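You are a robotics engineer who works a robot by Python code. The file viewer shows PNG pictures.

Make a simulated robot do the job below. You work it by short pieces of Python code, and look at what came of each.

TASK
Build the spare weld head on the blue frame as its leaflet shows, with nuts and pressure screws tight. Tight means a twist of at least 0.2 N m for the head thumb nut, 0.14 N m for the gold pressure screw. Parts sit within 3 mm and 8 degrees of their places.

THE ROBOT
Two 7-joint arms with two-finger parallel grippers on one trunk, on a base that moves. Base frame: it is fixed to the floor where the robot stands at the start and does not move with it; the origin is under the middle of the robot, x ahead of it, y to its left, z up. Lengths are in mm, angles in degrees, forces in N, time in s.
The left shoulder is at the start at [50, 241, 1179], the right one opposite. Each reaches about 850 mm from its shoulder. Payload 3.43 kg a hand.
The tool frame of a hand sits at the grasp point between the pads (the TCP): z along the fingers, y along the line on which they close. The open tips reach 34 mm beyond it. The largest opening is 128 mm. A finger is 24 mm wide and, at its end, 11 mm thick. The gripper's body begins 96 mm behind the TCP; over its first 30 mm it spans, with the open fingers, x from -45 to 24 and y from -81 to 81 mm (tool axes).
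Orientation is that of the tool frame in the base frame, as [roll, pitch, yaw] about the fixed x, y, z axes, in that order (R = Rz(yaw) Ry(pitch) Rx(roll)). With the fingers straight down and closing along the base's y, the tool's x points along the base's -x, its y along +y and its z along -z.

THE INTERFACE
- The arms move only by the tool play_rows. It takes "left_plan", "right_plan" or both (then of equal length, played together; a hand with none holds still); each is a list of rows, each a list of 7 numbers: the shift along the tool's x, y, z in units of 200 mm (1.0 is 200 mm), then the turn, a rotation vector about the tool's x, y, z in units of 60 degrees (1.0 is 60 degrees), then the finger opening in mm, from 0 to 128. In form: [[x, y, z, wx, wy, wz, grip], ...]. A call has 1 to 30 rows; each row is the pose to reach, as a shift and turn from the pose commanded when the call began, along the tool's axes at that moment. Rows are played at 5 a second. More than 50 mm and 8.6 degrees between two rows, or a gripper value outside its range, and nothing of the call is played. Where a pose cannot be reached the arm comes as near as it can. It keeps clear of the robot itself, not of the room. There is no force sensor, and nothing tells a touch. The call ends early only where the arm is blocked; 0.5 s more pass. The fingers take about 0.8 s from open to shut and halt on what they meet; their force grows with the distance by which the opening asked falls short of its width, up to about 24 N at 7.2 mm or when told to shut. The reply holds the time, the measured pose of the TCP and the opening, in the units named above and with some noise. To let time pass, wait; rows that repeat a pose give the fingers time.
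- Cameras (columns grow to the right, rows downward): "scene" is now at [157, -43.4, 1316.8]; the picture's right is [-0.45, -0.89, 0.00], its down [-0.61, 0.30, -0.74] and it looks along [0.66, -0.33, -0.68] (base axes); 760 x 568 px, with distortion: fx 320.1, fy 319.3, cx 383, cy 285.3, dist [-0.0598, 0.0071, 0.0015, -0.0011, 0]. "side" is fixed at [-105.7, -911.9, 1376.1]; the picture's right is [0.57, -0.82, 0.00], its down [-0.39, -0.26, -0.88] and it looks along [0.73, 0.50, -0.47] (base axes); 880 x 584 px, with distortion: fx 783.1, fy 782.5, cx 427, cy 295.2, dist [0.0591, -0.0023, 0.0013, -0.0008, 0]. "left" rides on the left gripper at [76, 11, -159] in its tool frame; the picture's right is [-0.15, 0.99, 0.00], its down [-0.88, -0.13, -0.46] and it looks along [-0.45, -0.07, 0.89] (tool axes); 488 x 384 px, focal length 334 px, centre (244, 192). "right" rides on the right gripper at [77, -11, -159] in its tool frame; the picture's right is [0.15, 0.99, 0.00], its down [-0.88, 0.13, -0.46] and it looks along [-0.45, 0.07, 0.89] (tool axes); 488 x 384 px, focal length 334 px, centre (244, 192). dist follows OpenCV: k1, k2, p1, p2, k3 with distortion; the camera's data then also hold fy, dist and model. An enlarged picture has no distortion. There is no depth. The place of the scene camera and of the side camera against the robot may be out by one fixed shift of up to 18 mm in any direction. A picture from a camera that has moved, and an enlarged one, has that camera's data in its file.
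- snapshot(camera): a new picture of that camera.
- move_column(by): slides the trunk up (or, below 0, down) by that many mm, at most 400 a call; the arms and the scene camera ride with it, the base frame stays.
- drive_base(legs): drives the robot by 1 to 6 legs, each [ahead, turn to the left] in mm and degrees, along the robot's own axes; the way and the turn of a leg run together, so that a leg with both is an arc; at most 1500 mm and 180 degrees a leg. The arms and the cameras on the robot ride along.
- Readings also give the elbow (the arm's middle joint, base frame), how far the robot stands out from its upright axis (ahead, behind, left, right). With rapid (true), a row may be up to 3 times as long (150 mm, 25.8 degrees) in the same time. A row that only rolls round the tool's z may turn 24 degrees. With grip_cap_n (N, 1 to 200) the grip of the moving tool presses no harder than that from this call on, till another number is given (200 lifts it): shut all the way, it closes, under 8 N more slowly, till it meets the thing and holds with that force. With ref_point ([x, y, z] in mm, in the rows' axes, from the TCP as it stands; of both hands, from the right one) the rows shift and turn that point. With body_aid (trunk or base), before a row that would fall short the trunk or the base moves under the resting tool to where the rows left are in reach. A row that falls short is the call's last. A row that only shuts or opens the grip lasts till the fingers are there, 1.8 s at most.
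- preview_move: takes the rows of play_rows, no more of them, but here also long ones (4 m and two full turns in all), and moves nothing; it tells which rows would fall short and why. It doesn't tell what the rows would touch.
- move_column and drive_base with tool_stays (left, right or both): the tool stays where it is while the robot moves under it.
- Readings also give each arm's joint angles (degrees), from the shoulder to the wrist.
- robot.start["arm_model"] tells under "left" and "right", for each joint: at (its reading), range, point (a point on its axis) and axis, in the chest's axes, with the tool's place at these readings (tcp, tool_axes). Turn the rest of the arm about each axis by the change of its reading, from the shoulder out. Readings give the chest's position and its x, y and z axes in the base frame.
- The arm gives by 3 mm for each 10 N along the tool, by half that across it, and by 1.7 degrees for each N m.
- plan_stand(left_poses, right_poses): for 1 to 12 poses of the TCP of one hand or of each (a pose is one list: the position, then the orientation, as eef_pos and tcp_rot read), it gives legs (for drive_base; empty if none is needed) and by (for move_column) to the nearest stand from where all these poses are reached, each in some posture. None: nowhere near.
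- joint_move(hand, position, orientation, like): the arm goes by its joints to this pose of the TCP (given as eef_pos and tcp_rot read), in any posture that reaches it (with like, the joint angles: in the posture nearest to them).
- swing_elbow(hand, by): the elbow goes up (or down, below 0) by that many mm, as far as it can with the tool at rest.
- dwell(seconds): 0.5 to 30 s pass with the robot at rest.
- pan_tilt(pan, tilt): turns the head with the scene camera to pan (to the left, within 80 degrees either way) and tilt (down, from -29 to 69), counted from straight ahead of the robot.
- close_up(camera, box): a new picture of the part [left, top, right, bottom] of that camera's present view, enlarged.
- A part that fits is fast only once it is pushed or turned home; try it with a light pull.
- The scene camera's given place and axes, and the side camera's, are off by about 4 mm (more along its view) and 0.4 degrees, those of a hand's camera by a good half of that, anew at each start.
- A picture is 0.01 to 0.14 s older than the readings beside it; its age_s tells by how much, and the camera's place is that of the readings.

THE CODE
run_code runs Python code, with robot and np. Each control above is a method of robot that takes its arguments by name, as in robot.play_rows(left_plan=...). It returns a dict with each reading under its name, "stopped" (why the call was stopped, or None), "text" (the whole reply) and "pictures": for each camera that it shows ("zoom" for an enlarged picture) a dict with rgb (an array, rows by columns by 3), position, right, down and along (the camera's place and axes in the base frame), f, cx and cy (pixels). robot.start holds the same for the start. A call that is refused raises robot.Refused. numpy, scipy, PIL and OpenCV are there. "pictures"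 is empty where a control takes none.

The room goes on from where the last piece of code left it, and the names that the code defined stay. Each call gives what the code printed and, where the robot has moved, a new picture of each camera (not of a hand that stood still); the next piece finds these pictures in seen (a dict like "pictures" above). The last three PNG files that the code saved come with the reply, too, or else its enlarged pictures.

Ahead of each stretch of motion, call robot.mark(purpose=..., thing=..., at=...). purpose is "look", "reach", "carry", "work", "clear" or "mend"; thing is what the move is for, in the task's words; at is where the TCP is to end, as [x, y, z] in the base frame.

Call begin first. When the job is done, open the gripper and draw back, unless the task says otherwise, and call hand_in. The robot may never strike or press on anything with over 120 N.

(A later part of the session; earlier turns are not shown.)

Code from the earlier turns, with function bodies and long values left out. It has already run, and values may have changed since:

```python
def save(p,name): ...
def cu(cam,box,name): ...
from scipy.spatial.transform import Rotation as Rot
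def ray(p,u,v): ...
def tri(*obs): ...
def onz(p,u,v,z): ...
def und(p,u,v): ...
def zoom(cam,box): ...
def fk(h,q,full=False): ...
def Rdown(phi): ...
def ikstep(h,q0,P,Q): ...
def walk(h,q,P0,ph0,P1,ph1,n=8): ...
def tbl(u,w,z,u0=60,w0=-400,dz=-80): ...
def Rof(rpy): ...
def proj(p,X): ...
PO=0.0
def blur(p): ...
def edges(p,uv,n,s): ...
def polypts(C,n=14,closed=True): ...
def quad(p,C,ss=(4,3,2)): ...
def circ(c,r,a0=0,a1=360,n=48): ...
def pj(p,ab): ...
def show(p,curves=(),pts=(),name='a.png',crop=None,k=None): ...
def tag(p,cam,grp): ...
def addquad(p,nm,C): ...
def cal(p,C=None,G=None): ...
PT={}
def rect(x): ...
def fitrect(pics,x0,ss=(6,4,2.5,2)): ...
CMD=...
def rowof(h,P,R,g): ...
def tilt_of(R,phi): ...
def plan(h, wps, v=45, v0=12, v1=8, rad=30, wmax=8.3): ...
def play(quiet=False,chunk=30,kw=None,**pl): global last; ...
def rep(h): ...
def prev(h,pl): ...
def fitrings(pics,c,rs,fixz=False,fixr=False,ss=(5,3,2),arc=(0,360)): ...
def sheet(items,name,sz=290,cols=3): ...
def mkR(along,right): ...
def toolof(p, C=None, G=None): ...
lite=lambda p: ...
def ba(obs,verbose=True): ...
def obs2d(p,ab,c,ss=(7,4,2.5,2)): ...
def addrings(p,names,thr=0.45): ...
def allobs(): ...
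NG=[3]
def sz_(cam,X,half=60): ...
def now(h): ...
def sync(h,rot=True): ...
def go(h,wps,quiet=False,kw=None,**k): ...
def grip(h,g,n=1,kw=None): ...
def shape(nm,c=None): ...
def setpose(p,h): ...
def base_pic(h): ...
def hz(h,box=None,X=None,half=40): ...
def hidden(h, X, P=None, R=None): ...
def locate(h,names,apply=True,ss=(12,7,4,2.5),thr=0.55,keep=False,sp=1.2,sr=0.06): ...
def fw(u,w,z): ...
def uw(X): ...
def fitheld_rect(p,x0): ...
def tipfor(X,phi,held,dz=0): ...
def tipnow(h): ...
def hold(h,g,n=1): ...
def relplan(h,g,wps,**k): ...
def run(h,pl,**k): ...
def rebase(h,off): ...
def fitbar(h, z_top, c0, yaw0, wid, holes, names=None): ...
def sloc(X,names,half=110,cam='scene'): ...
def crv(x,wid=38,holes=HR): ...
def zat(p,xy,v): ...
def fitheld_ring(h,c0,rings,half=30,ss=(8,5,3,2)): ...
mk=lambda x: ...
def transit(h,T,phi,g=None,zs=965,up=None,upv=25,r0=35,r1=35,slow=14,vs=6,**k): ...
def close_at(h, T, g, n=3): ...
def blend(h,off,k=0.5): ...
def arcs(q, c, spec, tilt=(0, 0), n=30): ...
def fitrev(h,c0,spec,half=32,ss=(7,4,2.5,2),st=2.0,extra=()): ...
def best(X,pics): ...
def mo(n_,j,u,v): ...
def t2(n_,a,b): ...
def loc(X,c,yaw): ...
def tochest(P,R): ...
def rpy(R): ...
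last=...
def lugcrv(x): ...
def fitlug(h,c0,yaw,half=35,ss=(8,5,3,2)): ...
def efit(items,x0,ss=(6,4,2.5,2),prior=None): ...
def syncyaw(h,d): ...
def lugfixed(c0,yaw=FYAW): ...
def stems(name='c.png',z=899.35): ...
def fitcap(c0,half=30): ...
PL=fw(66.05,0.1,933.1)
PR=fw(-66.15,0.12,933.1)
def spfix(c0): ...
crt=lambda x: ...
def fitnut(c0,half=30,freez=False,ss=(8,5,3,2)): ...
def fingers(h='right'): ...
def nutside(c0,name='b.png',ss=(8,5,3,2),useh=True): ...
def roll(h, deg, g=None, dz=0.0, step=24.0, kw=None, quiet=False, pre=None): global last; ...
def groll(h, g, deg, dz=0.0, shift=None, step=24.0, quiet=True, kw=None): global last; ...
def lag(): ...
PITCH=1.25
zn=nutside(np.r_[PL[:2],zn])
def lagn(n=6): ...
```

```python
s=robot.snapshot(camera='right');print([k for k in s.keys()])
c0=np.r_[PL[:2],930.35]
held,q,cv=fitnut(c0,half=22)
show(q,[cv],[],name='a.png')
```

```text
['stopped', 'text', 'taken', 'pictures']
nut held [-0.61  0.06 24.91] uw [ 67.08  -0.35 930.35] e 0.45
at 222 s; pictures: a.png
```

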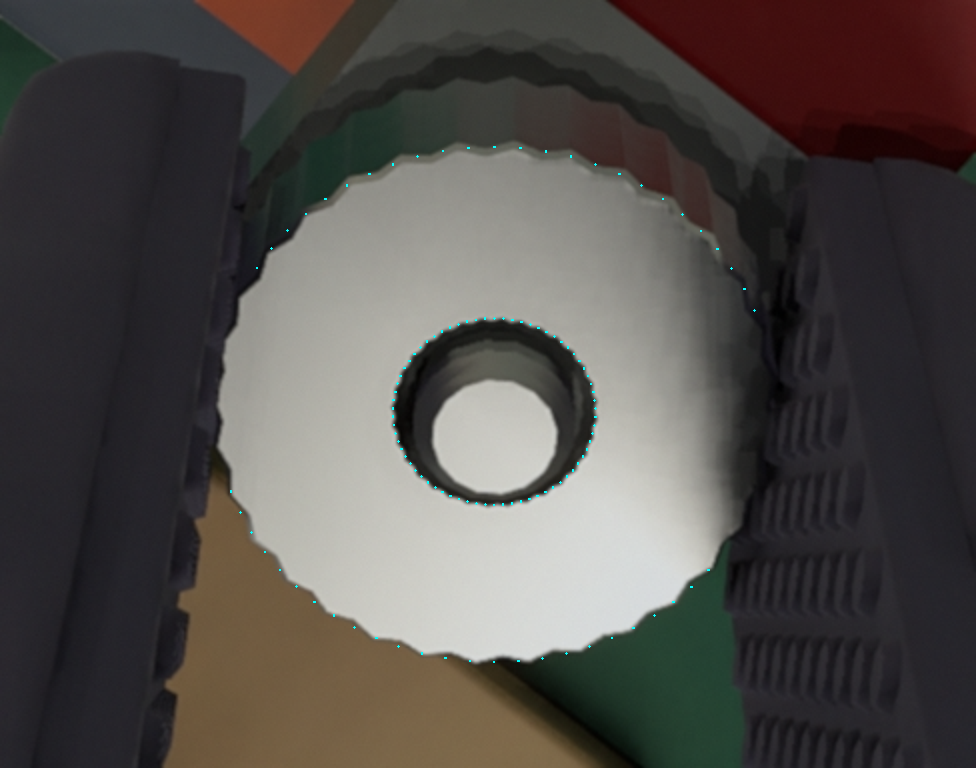

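```python
from scipy.ndimage import map_coordinates,gaussian_filter
def knurl(c0,r0=13.8,N=None,name=None,fit=None,arc=55):
    held,q,cv=(fit or fitnut)(c0,half=22);P,R=toolof(base_pic('right'));c=P+R@held
    th=np.radians(np.r_[np.arange(180-arc,180+arc,0.5),np.arange(-arc,arc,0.5)]);rr=np.linspace(r0-1.2,r0+1.2,49)
    X=c+(np.cos(th)[:,None,None]*R[:,0]+np.sin(th)[:,None,None]*R[:,1])*rr[None,:,None]
    uv=proj(q,X.reshape(-1,3))-PO;im=gaussian_filter(q['rgb'].astype(float),(1.5,1.5,0))
    I=np.stack([map_coordinates(im[...,k],[uv[:,1],uv[:,0]],order=1) for k in range(3)],-1).reshape(len(th),len(rr),3)
    G=np.linalg.norm(np.diff(I,axis=1),axis=2)**3;r=(G*(rr[1:]+rr[:-1])/2).sum(1)/G.sum(1)
    out=[]
    for sl in (slice(0,len(th)//2),slice(len(th)//2,None)):
        t=th[sl];y=r[sl]-np.polyval(np.polyfit(t,r[sl],2),t)
        Ns=[N] if N else range(12,60);a=[(y*np.exp(1j*n*t)).mean()*2 for n in Ns];i=int(np.argmax(np.abs(a)))
        out.append((list(Ns)[i],round(abs(a[i]),2),round(np.degrees(np.angle(a[i]))/list(Ns)[i],2)))
    if name: show(q,[cv],[],name=name)
    return out
print(knurl(c0));k0=knurl(c0,N=36);print(k0)
for i in range(3):
    groll('right',19,23.5,dz=0.06);k=knurl(c0,N=36);print(i,'phi',CMD['right']['phi'],'lag',lag(),'w',last['right_gripper_width'],k,last['right_joint angles'])
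    d=(k[1][2]-k0[1][2]+5)%10-5
    if lag()>0.55 or abs(d)>1.0: break
k=knurl(c0,N=36,name='a.png')
```

```text
nut held [-0.61  0.06 24.91] uw [ 67.08  -0.35 930.35] e 0.45
[(32, np.float64(0.16), np.float64(-4.36)), (31, np.float64(0.11), np.float64(-3.95))]
nut held [-0.61  0.06 24.91] uw [ 67.08  -0.35 930.35] e 0.45
[(36, np.float64(0.02), np.float64(1.04)), (36, np.float64(0.03), np.float64(4.95))]
nut held [-0.57  0.05 24.85] uw [ 67.15  -0.11 930.35] e 0.41
0 phi 259.5 lag 0.1 w 26.9 [(36, np.float64(0.03), np.float64(1.35)), (36, np.float64(0.02), np.float64(-0.89))] [97.3, 13.3, -96.2, 98.2, 96.6, -84.5, -13.7]
nut held [-0.57  0.05 24.85] uw [ 67.15  -0.11 930.35] e 0.4
at 223 s; pictures: scene, right, side, a.png
```

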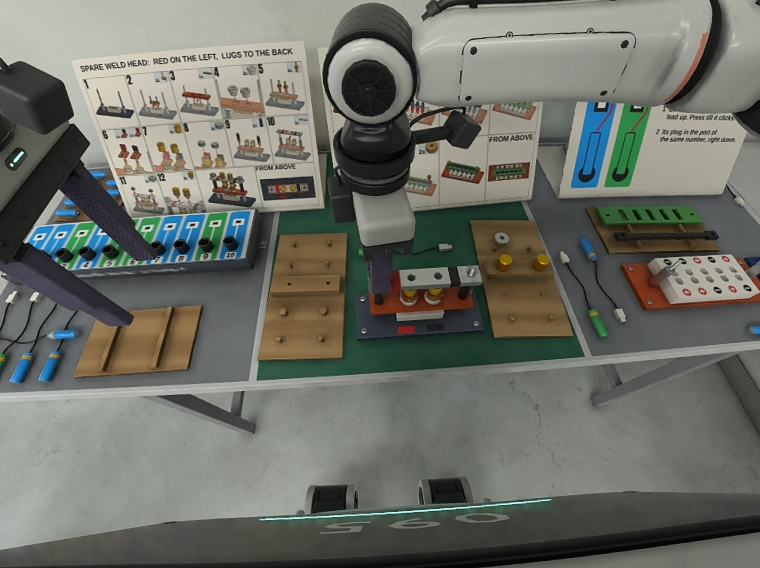

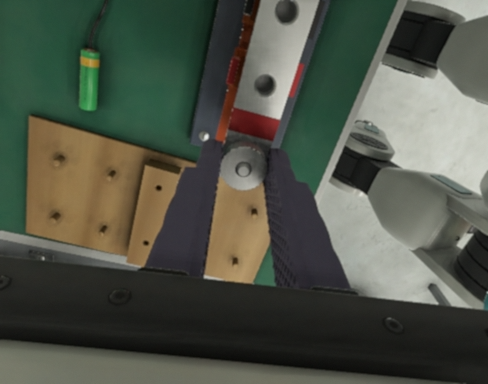

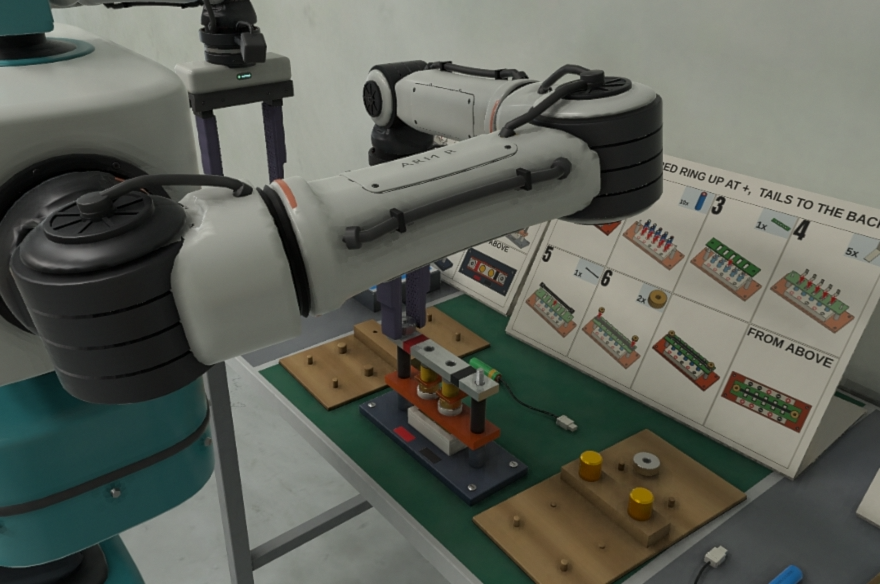

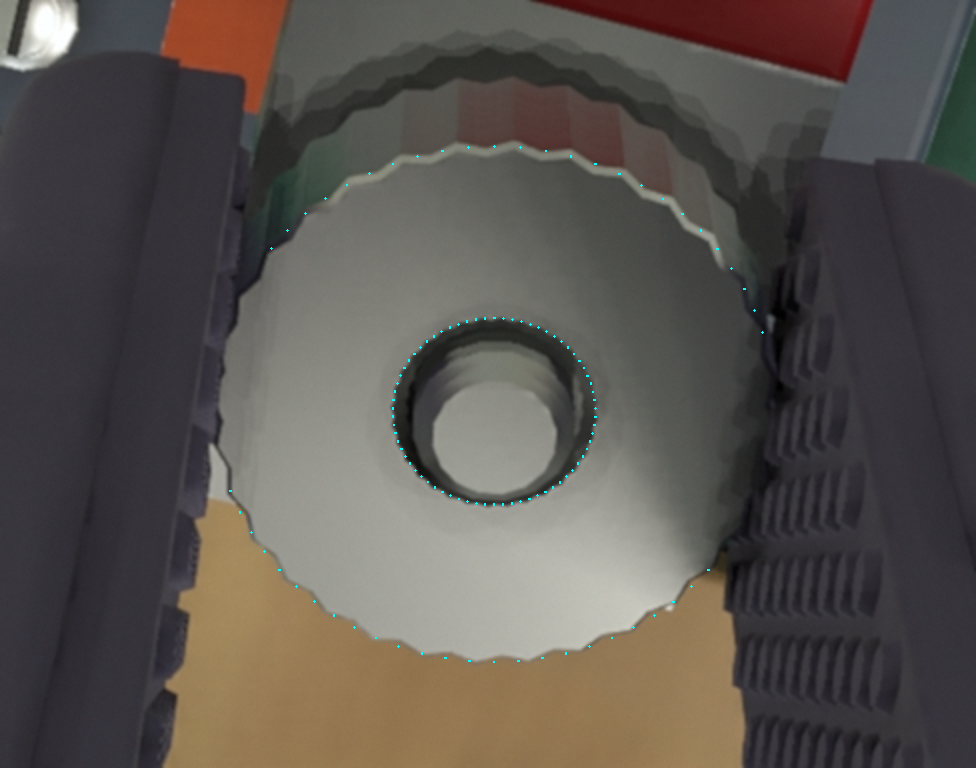

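```python
import io,contextlib
def kq(c0,N=32,**k):
    with contextlib.redirect_stdout(io.StringIO()): o=knurl(c0,N=N,**k)
    return [(float(a),float(p)) for n,a,p in o]
k0=kq(c0);print(k0)
for i in range(4):
    groll('right',19,28,dz=0.05);k=kq(c0);print(i,'phi',CMD['right']['phi'],'lag',lag(),'w',last['right_gripper_width'],k,last['right_joint angles'])
    d=(k[0][1]-k0[0][1]+5.625)%11.25-5.625
    if lag()>0.55 or abs(d)>1.0: break
k=kq(c0,name='a.png')
```

```text
[(0.16, -4.23), (0.14, -4.89)]
0 phi 231.5 lag -0.2 w 26.9 [(0.13, -4.58), (0.17, -4.1)] [98.8, 13.2, -97.5, 98.3, 97.9, -83.3, 14.4]
1 phi 203.5 lag 0.3 w 26.9 [(0.15, -4.42), (0.14, -3.88)] [99.1, 13.2, -97.8, 98.4, 98.1, -82.9, 42.0]
2 phi 175.5 lag -0.2 w 26.2 [(0.15, -2.76), (0.08, -3.04)] [100.8, 13.0, -99.6, 98.5, 99.3, -81.3, 70.4]
at 226 s; pictures: scene, right, side, a.png
```

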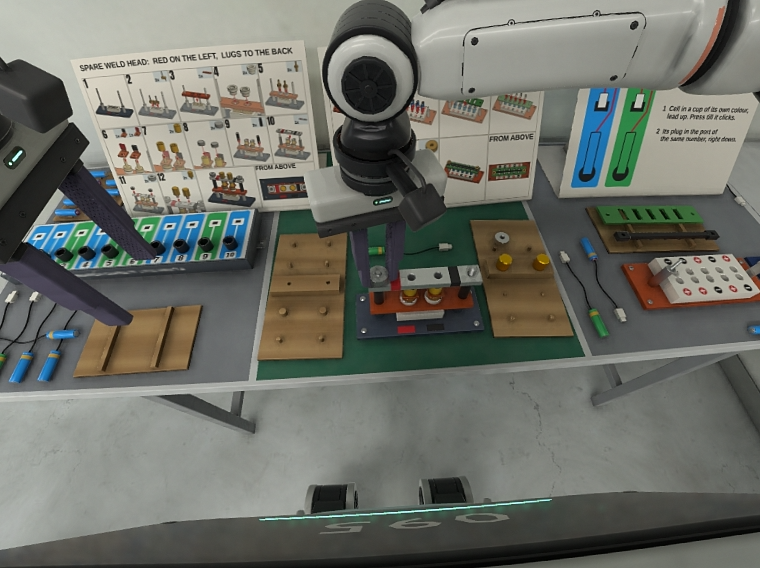

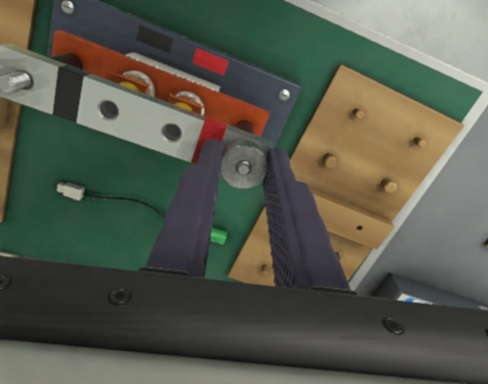

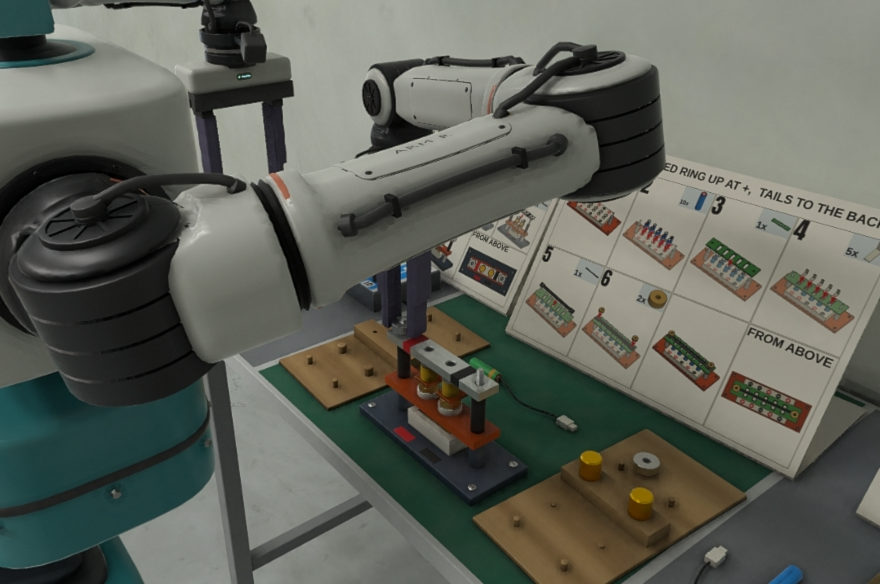

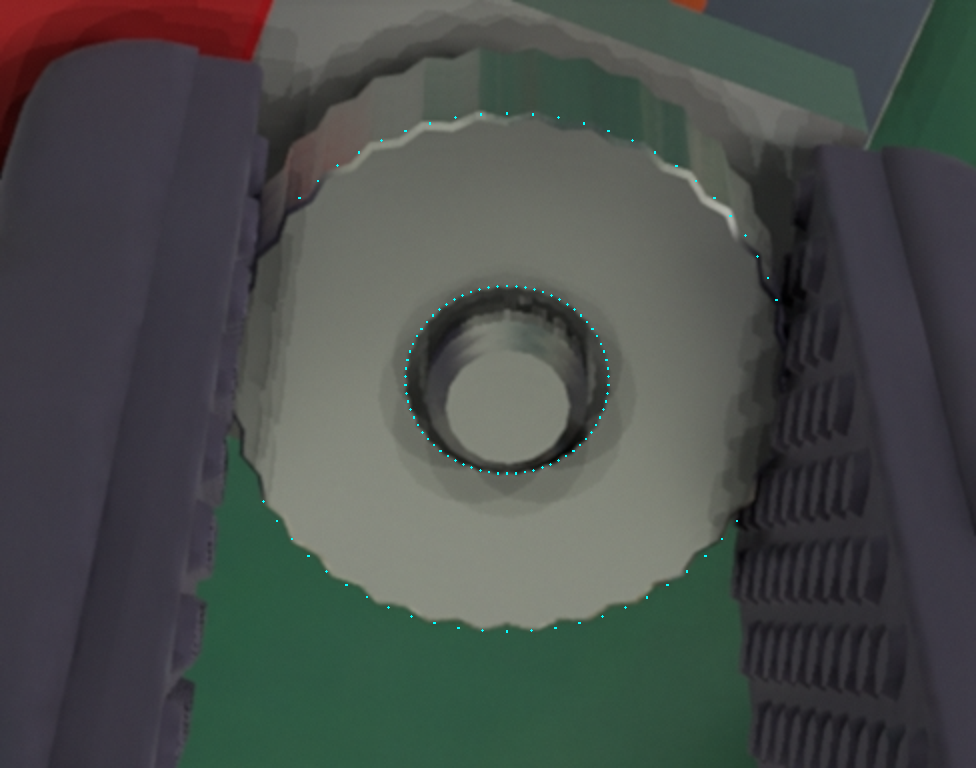

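```python
k1=kq(c0)
groll('right',19,28,dz=0.0);k=kq(c0,name='a.png');print(k1,'->',k,'phi',CMD['right']['phi'],'lag',lag(),'w',last['right_gripper_width'],last['right_joint angles']);rep('right')
print(fitnut(c0,half=22)[0])
```

```text
[(0.15, -2.76), (0.08, -3.02)] -> [(0.16, 0.07), (0.16, 0.2)] phi 147.5 lag -0.0 w 27.3 [102.3, 12.5, -101.2, 98.3, 100.9, -80.0, 97.8]
right t 227.1 tip [ 531.1 -437.9  924. ] err [-0.2   1.04  2.95] [ 0. -0. -0.] w 27.3 q [102.3, 12.5, -101.2, 98.3, 100.9, -80.0, 97.8] chest z 1179.6
nut held [-0.2  -0.11 24.7 ] uw [ 66.42   0.18 930.34] e 0.58
[-0.2  -0.11 24.7 ]
at 227 s; pictures: scene, right, side, a.png
```

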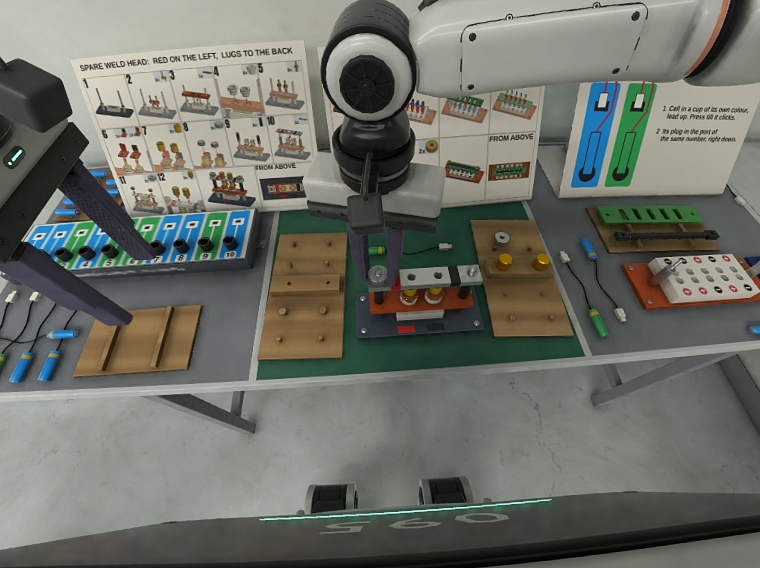

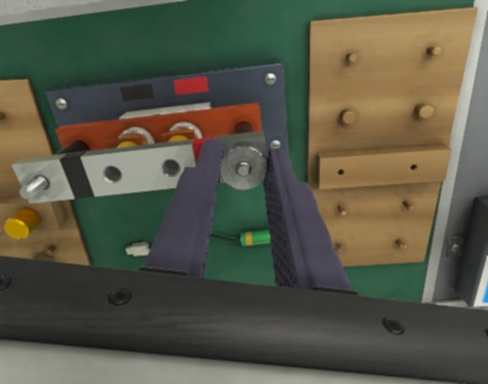

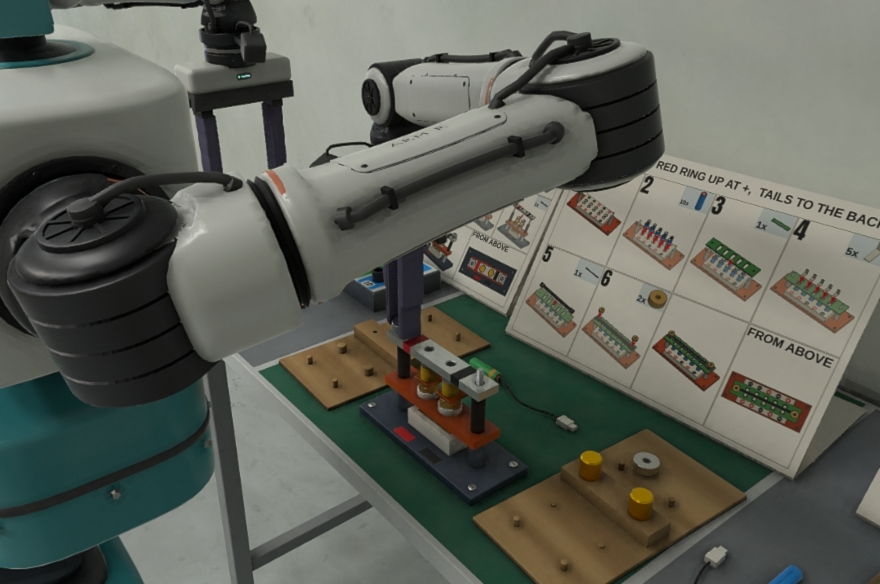

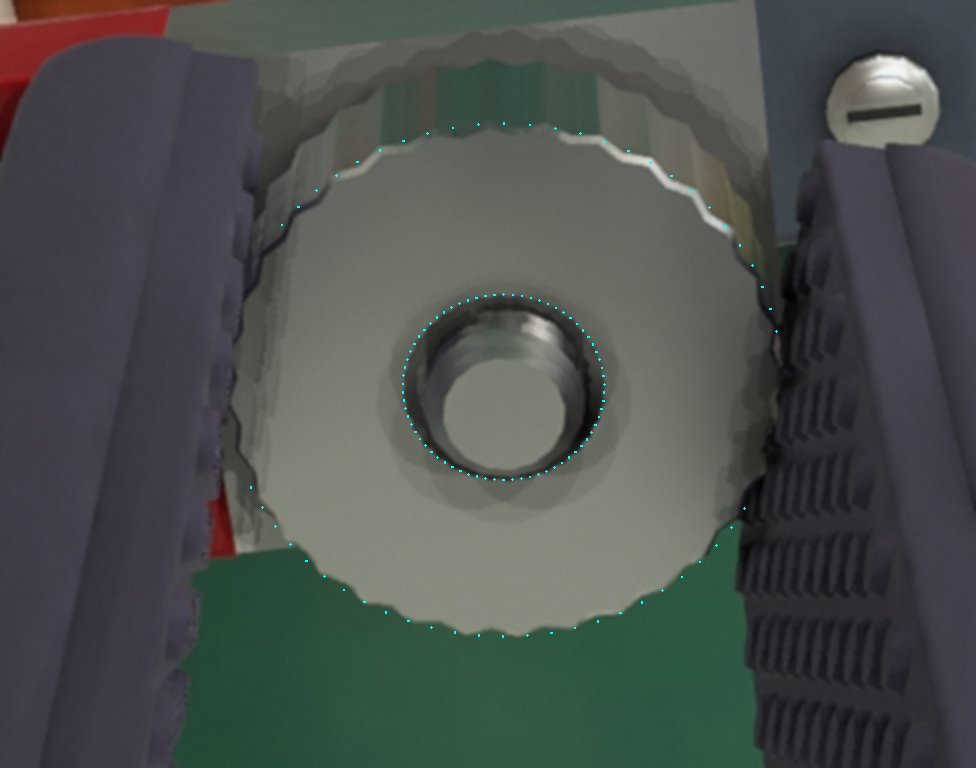

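```python
k1=kq(c0)
for i in range(3):
    groll('right',19,10,dz=0.0);k=kq(c0);d=np.mean([(k[j][1]-k1[j][1]+10.6)%11.25-10.6 for j in (0,1)])
    print(k1,'->',k,'nut turned',round(10+d,2),'phi',CMD['right']['phi'],'lag',lag(),'w',last['right_gripper_width']);k1=k
    if 10+d<1.0: break
rep('right');k=kq(c0,name='a.png')
```

```text
[(0.16, 0.07), (0.16, 0.18)] -> [(0.14, 0.94), (0.17, 1.34)] nut turned -0.23 phi 137.5 lag 0.1 w 26.7
right t 227.7 tip [ 531.06 -441.04  923.3 ] err [-0.2  -2.06  2.25] [-0.07  0.07  0.1 ] w 26.7 q [102.5, 12.4, -101.5, 98.1, 101.1, -79.9, 107.4] chest z 1179.5
at 228 s; pictures: scene, right, side, a.png
```

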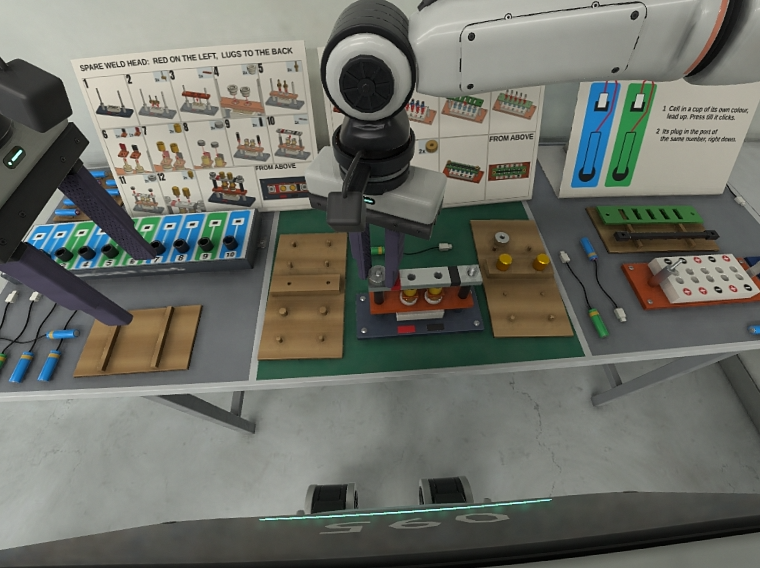

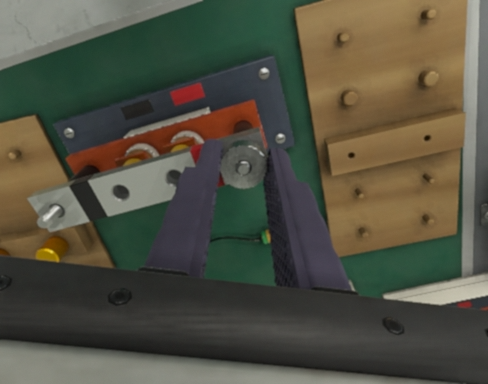

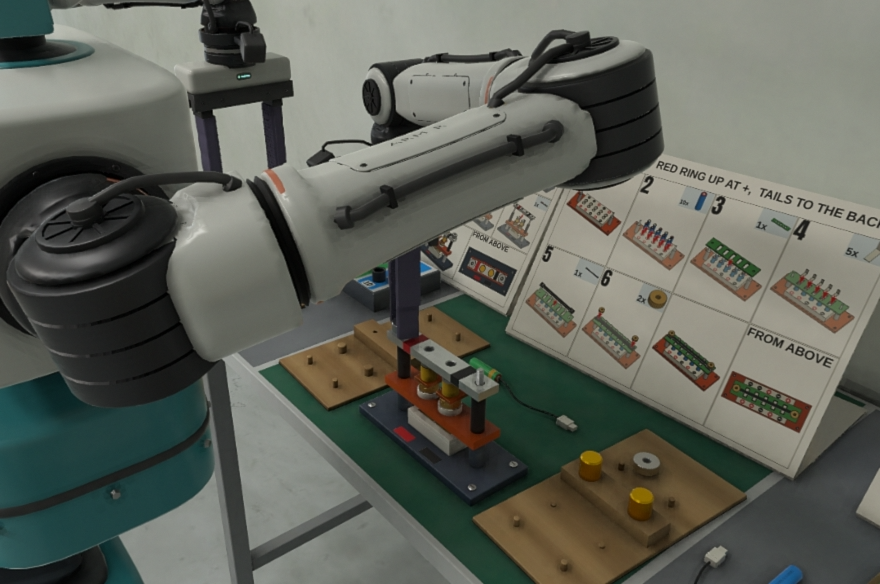

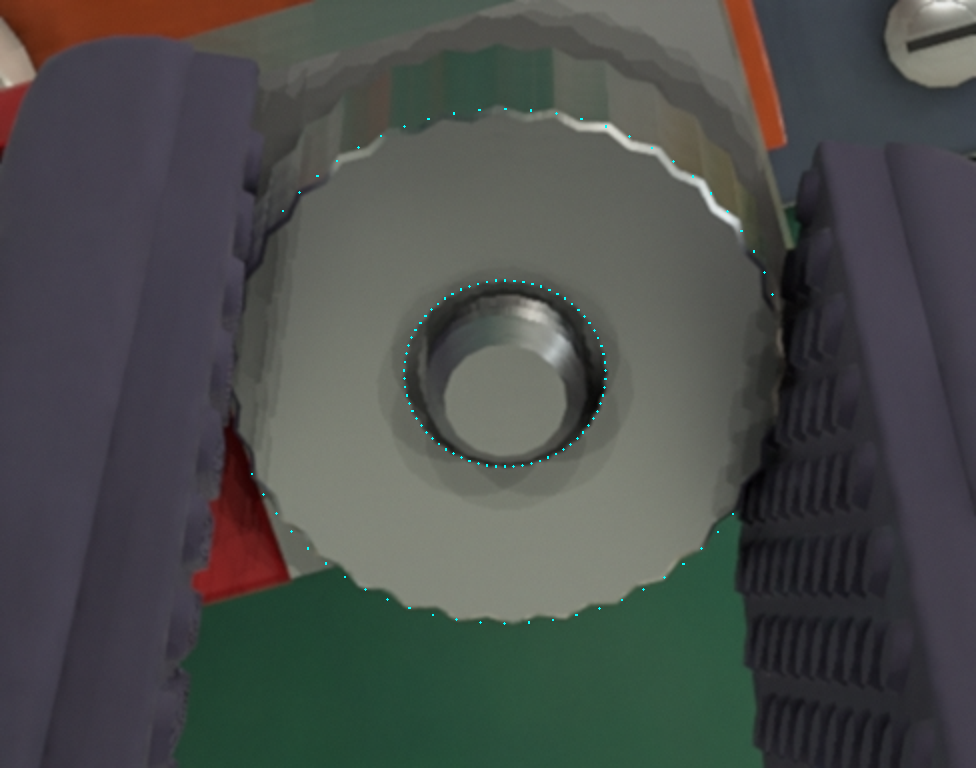

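```python
k1=kq(c0)
groll('right',19,17,dz=0.0);k=kq(c0,name='a.png');d=np.mean([(k[j][1]-k1[j][1]+17+2)%11.25-2 for j in (0,1)])
print(k1,'->',k,'nut turned (mod 11.25)',round(d,2),'phi',CMD['right']['phi'],'lag',lag(),'w',last['right_gripper_width']);rep('right')
print([n for n in PT if n.startswith('scr') or n in('red','blk')])
locate('right',['red','blk','scrFL','scrFR','scrBL','scrBR','screw1','screw2','nut1'],apply=False,sr=0.6)
```

```text
[(0.14, 0.95), (0.17, 1.34)] -> [(0.15, -2.83), (0.16, -2.65)] nut turned (mod 11.25) 1.86 phi 120.5 lag 0.7 w 26.1
right t 228.3 tip [ 530.95 -441.03  922.8 ] err [-0.3  -2.06  1.75] [-0.05  0.09  0.7 ] w 26.1 q [102.9, 12.3, -102.0, 98.1, 101.4, -79.4, 123.9] chest z 1179.5
['scrBL', 'scrBR', 'scrFL', 'scrFR', 'screw1', 'screw2', 'red', 'blk']
locate right red:1.00 blk:0.98 scrFL:1.00 scrFR:0.19 scrBL:1.00 scrBR:0.21 | res [0.06 0.07 0.05 0.05] | tip [ 531.61 -439.43  921.06] dP [ 0.34 -0.36  0.01] dR [-0.2   0.05  0.89] sd [1.01 0.97 0.49] vs pure [ 0.5  -0.52 -0.64]
at 228 s; pictures: scene, right, side, a.png
```

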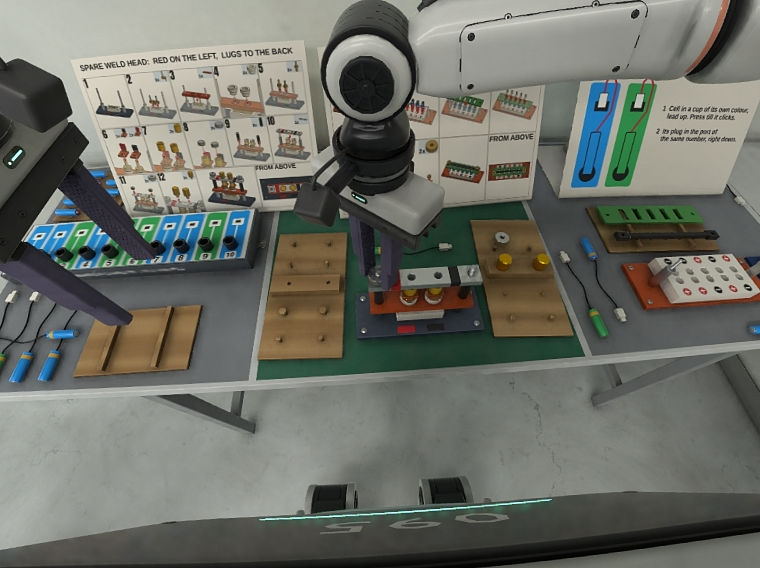

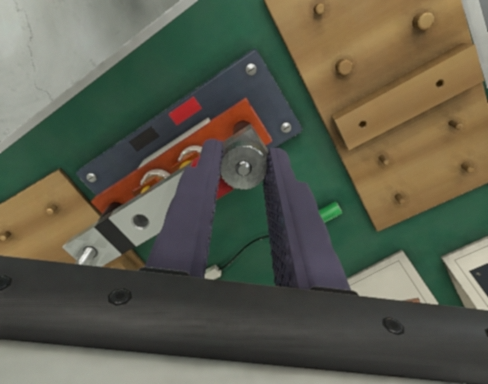

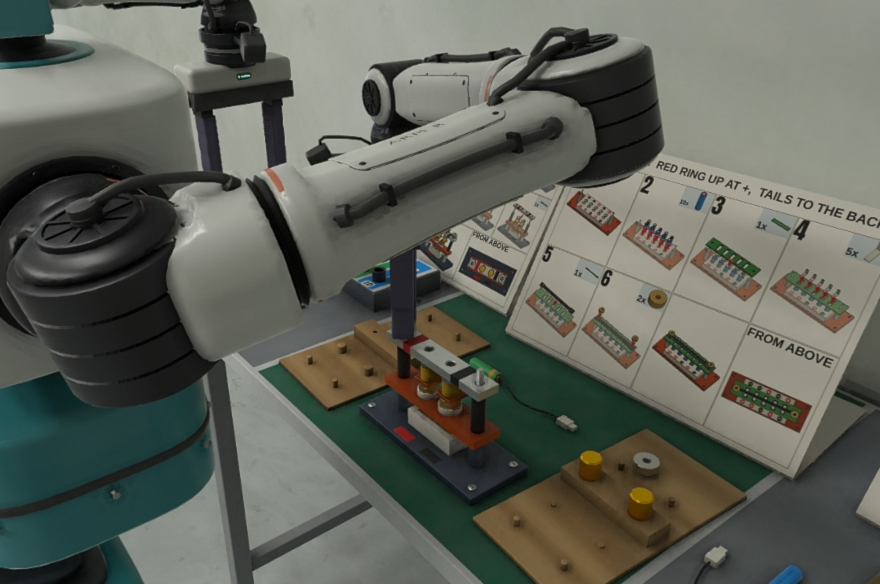

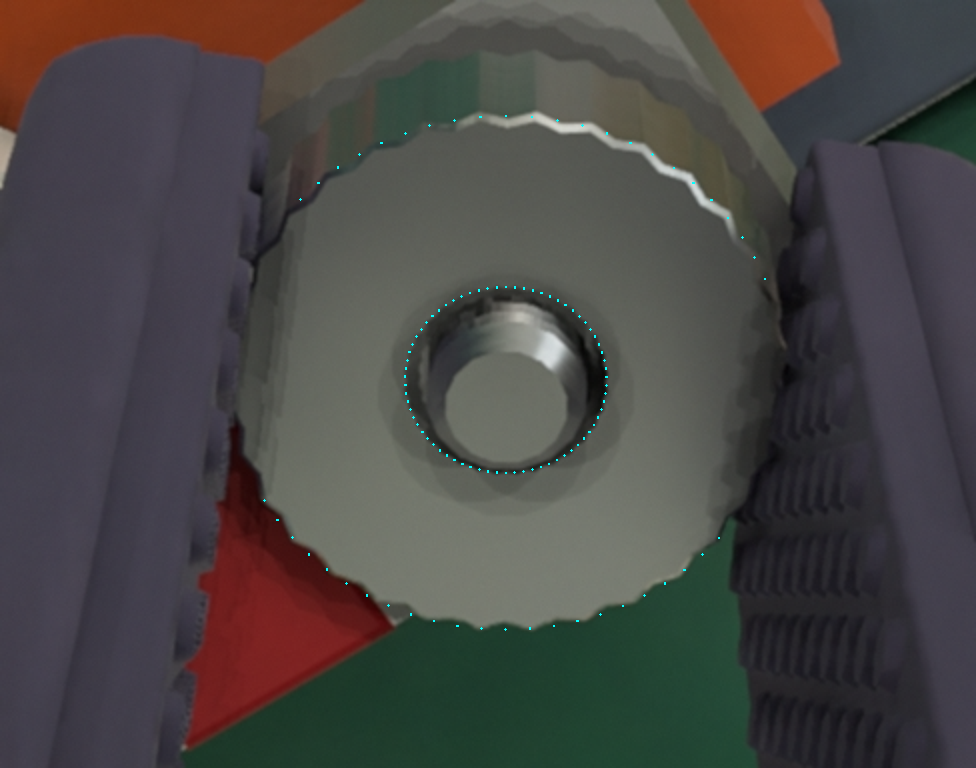

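```python
print({k:np.round(uw(v),1) for k,v in PT.items()})
```

```text
{'blkBL': array([-10. , -25.8, 810. ]), 'blkBR': array([-38.1, -25.9, 810.3]), 'blkFL': array([-10.1, -37.9, 810.2]), 'blkFR': array([-38.2, -37.8, 810.1]), 'buF': array([151.3, 158. , 822.8]), 'buN': array([160. ,  11.1, 822.7]), 'cap1': array([-188.3,   36.5,  811.4]), 'cap2': array([-193.1,  107.6,  811.5]), 'elA': array([234. ,  63.7, 865. ]), 'elB': array([166.2,  61.7, 864.9]), 'lugK': array([-166.5,  179.9,  808. ]), 'lugR': array([-176.8,   -1.1,  807.9]), 'nestBL': array([ 38.1,  16.1, 831.3]), 'nestBR': array([-38.1,  16.1, 831.2]), 'nestFL': array([ 38.2, -16.2, 831.3]), 'nestFR': array([-38.1, -16.1, 831.2]), 'nut1': array([-182.1,  144.1,  817.8]), 'nut2': array([-231.5,  156.7,  817.8]), 'plA': array([224. , 111.1, 864.2]), 'plB': array([156.3, 109.1, 863.8]), 'postL': array([ 66. ,   0.1, 933. ]), 'postR': array([-65.8,   0.1, 932.8]), 'redBL': array([ 38.1, -26.1, 810.7]), 'redBR': array([ 10. , -25.9, 810.3]), 'redFL': array([ 38.1, -38.1, 810.5]), 'redFR': array([ 10. , -38.1, 810.4]), 'redR': array([406.1, -46.6, 823. ]), 'scrBL': array([ 93.1,  30.1, 812. ]), 'scrBR': array([-93.2,  30.1, 811.7]), 'scrFL': array([ 93.1, -30. , 811.9]), 'scrFR': array([-93.2, -29.9, 811.6]), 'screw1': array([-161.7,   74.8,  842.5]), 'screw2': array([-229.7,   70.7,  842.5]), 'slF': array([207.9, 160.7, 822.8]), 'slN': array([208.7,  23.2, 822.7]), 'spA': array([230. , -36.6, 854.6]), 'spB': array([162. , -39.1, 854.5]), 'topL': array([538.5,  12.5, 823.2]), 'topR': array([406.5,  15.1, 823.2]), 'trayFR': array([119.3, 189.5, 802.9]), 'trayNL': array([264.9, -64.2, 802.2]), 'trayNR': array([129.5, -69.4, 802.3]), 'blkA': array([230.4,  63.7, 834.1]), 'blkB': array([162.3,  61.1, 834.3]), 'nest':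 array([  0. ,   0. , 831.2]), 'red': array([ 24. , -32. , 810.5]), 'blk': array([-24.1, -31.8, 810.1]), 'redL': array([538.1, -49.3, 823. ]), 'redBigL': array([491.1, -48.3, 823. ]), 'redBigR': array([453.1, -47.6, 823.1]), 'shL': array([ 66. ,   0.1, 845.8]), 'shR': array([-66.2,   0.2, 845.6]), 'topML': array([491.5,  13.4, 823.2]), 'topMR': array([453.5,  14.2, 823.2]), 'bigL': array([ 19. ,  -0. , 855.2]), 'bigR': array([-19. ,   0. , 855.2]), 'cplB': array([156.5, 109.1, 838.5]), 'cplA': array([224.6, 111.6, 838.5]), 'bu19': array([ 19.2,   0.7, 864.4]), 'bu-19': array([-18.5,   0.3, 864.4]), 'col19': array([ 18.6,   1. , 873.6]), 'stem19': array([ 19.2,   0.7, 899.4]), 'col-19': array([-19.5,   0.4, 873.6]), 'stem-19': array([-19.4,   0.6, 899.4]), 'topbar': array([472.5,  13.8, 824. ])}
at 228 s; pictures: none, as the robot has not moved
```

```python
N1=PT['nut1'].copy()
robot.mark(purpose='clear',thing='head thumb nut',at=[float(v) for v in tipnow('right')+[0,0,34+25]])
grip('right',36)
t0=tipnow('right');rebase('right',[0.2,-0.4,-0.4]);t0=tipnow('right')
robot.mark(purpose='reach',thing='second head thumb nut',at=[float(v) for v in N1+[0,0,34-8.6]])
go('right',[dict(d=[0,0,14],v=14,r=5),dict(tip=[t0[0],t0[1],968],phi=140,r=25),dict(tip=[N1[0],N1[1],968],phi=275,g=39,r=70),dict(tip=[N1[0],N1[1],850],phi=320,v=25,r=5),dict(tip=[N1[0],N1[1],830],v=14)],v0=6,v1=5)
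locate('right',['nut1','screw1','screw2','scrFR','scrBR','blk'],apply=False,sr=0.1)
```

```text
right t 229.0 tip [ 531.3  -440.16  921.7 ] err [ 0.1  -1.16  0.65] [-0.1   0.17  0.1 ] w 36.1 q [102.9, 12.3, -102.0, 98.2, 101.4, -79.4, 124.5] chest z 1179.5
right t 234.9 tip [ 593.46 -719.55  829.4 ] err [-0.77 -0.16 -0.6 ] [-0.08  0.06 -0.2 ] w 38.6 q [86.3, 37.0, -98.6, 75.5, 89.8, -78.9, -119.3] chest z 1176.5
locate right nut1:0.93 screw1:0.96 | res [0.09 0.08] | tip [ 593.99 -720.32  828.68] dP [-0.28 -0.96 -1.32] dR [-0.05 -0.   -0.05] sd [0.38 0.37 0.46] vs pure [-0.08 -1.36 -1.72]
at 235 s; pictures: scene, right, side, 800_zoom.png, 801_zoom.png
```

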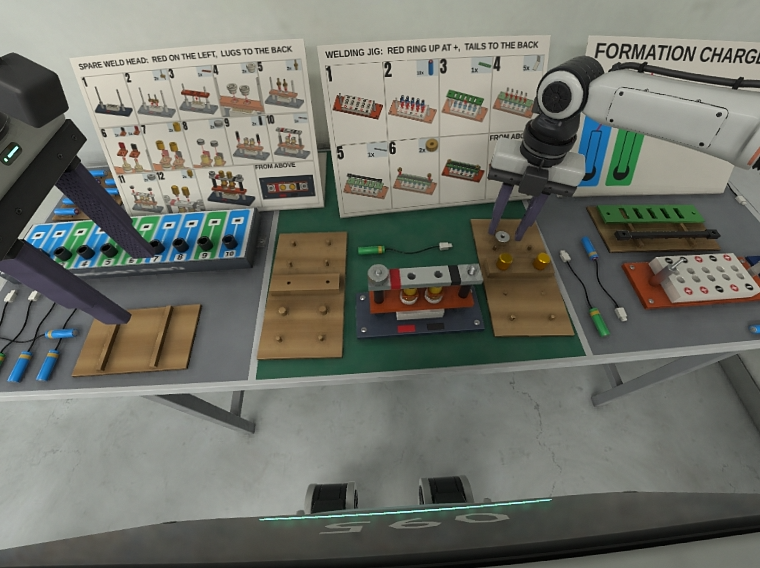

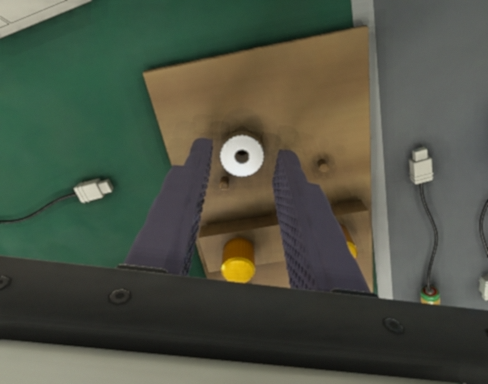

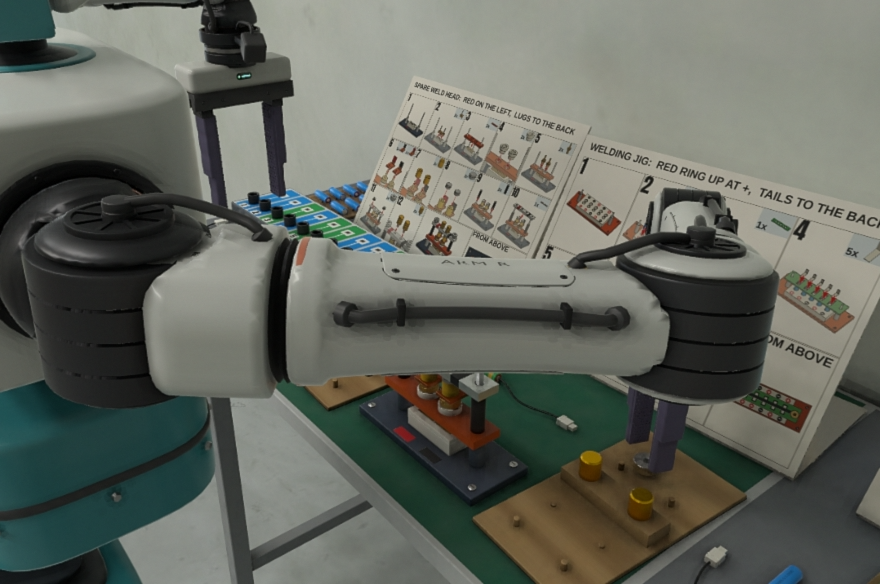

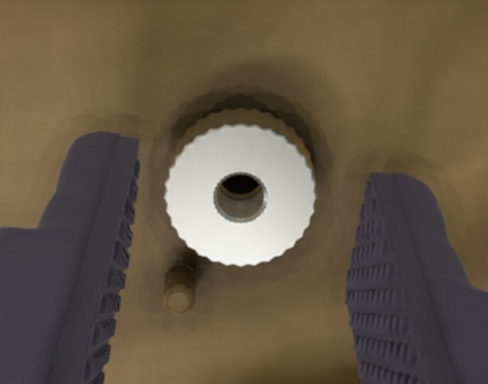

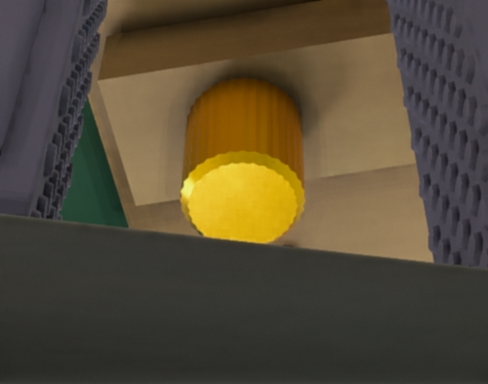

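```python
blend('right',[-0.08,-1.36,-1.72],0.6)
go('right',[dict(tip=[N1[0],N1[1],809.4],v=9)],v0=6,v1=3)
held,q,cv=fitnut(N1,half=30);print('held',held)
r=locate('right',['nut1','screw1','screw2'],apply=False,sr=0.1)
show(q,[cv],[fingers()],name='a.png')
```

```text
right t 235.8 tip [ 593.82 -718.39  809.9 ] err [-0.37  1.04  0.5 ] [-0.15  0.13 -0.2 ] w 38.6 q [84.3, 36.4, -98.8, 74.6, 88.7, -77.2, -119.4] chest z 1176.5
nut held [ 0.52  0.01 25.58] uw [-182.28  144.57  817.82] e 0.33
held [ 0.52  0.01 25.58]
locate right nut1:0.91 | res [0.] | tip [ 593.88 -719.05  809.6 ] dP [-0.38  0.29  0.2 ] dR [ 0.01  0.01 -0.  ] sd [0.52 0.42 1.11] vs pure [-0.35 -0.69 -0.99]
at 236 s; pictures: scene, right, side, a.png
```

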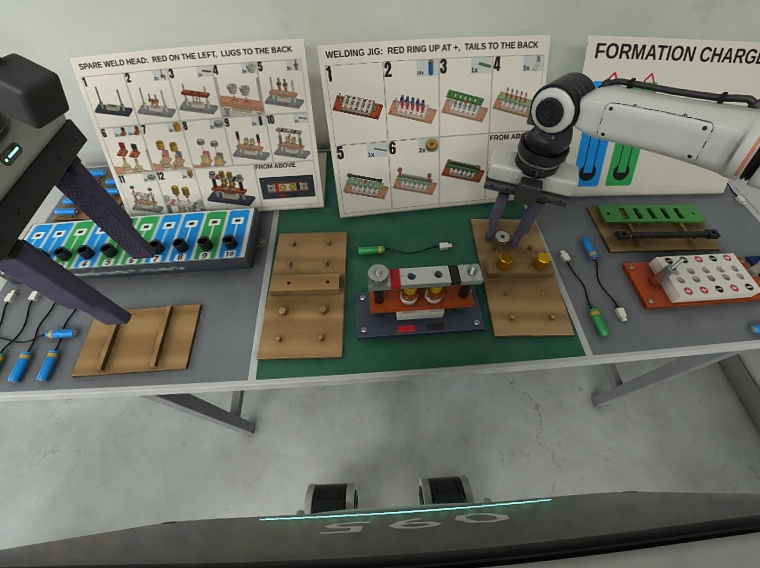

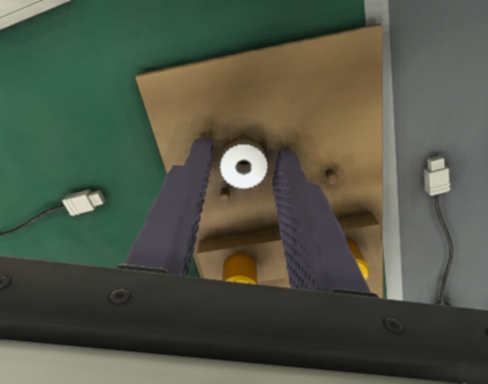

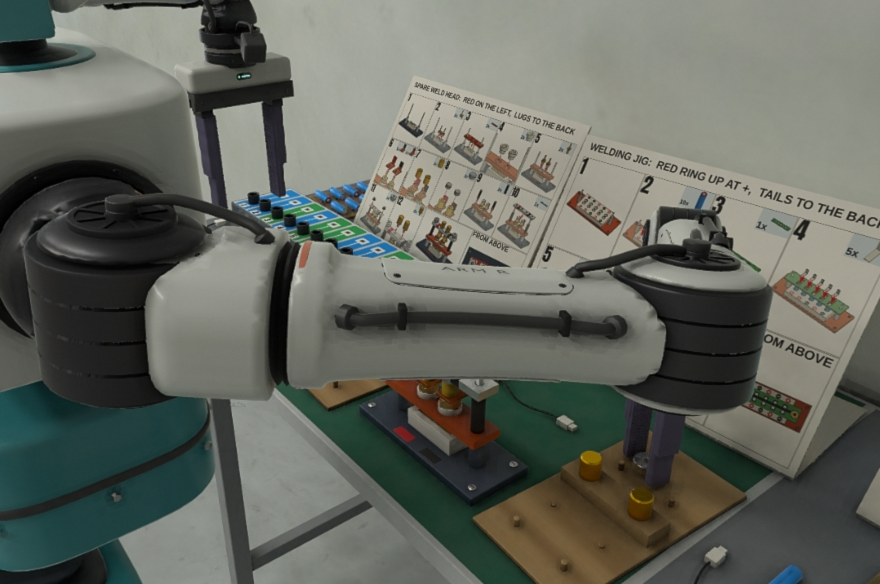

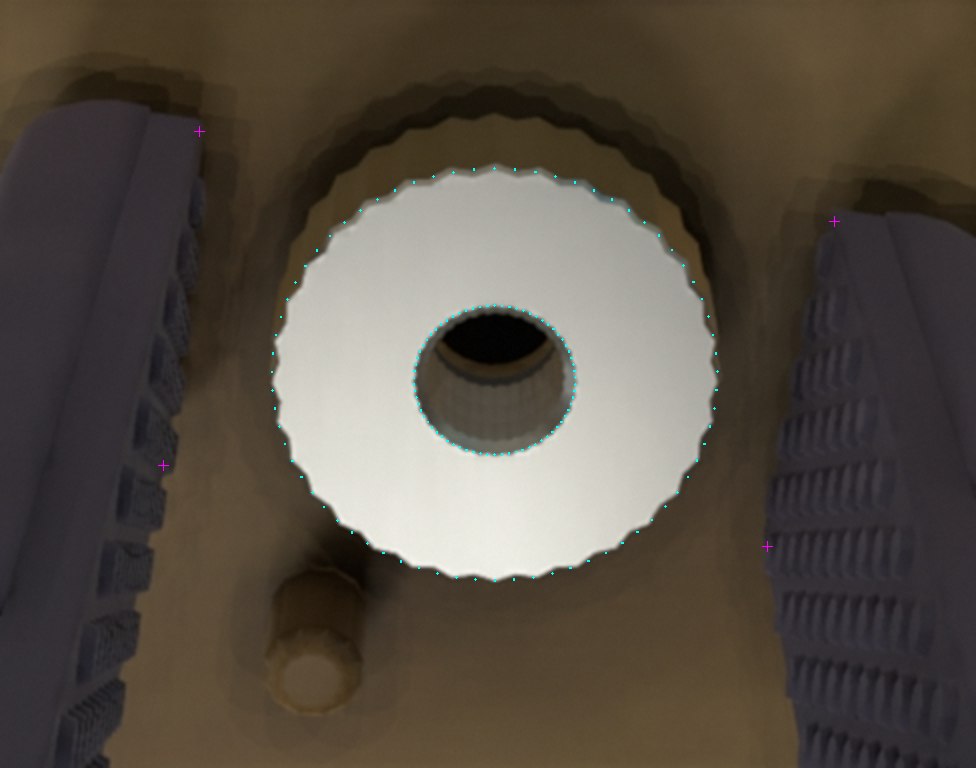

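```python
close_at('right',tipnow('right')+CMD['right']['R'][:,0]*0.45,19)
held,q,cv=fitnut(N1,half=30);heldN=held.copy()
robot.mark(purpose='carry',thing='second head thumb nut',at=[float(v) for v in np.r_[PR[:2],933.6+held[2]]])
T=tipfor(np.r_[PR[:2],952],398,heldN)
rebase('right',[0.4,-0.1,-0.5]);t0=tipnow('right')
go('right',[dict(d=[0,0,12],v=12,r=5),dict(tip=[t0[0],t0[1],968],phi=345,r=45),dict(tip=[T[0],T[1],968],phi=398,r=18),dict(tip=T+[0,0,8],v=12,r=3),dict(tip=T,v=6)],v0=5,v1=4)
r=locate('right',['red','blk','scrFL','scrFR','scrBL','scrBR'],apply=False,sr=0.1)
P,R=toolof(base_pic('right'));held,q,cv=fitnut(P+R@heldN,half=30)
show(q,[cv,circ(PR,3.1,n=30)[0]],[PR],name='a.png')
```

```text
right t 236.5 tip [ 593.72 -718.79  811.5 ] err [-0.82  0.93  2.1 ] [-0.15  0.13 -0.2 ] w 27.1 q [84.3, 36.3, -98.8, 74.3, 88.8, -77.3, -119.5] chest z 1176.5
nut held [-0.12 -0.07 25.58] uw [-182.14  144.42  817.82] e 0.46
right t 239.8 tip [ 491.06 -566.5   944.4 ] err [-0.87 -0.8   0.82] [-0.17 -0.26  0.1 ] w 26.9 q [96.3, 37.4, -90.7, 112.3, 95.7, -91.1, -161.4] chest z 1178.6
locate right red:0.28 blk:0.28 scrFR:0.25 scrBR:1.00 | res [0.01] | tip [ 491.47 -566.43  943.85] dP [-0.29 -0.82  0.27] dR [-0.03  0.01  0.  ] sd [0.54 0.61 1.16] vs pure [ 0.11 -0.92 -0.23]
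nut held [-0.07 -0.09 25.58] uw [-66.99   0.09 952.27] e 0.32
at 240 s; pictures: scene, right, side, a.png
```

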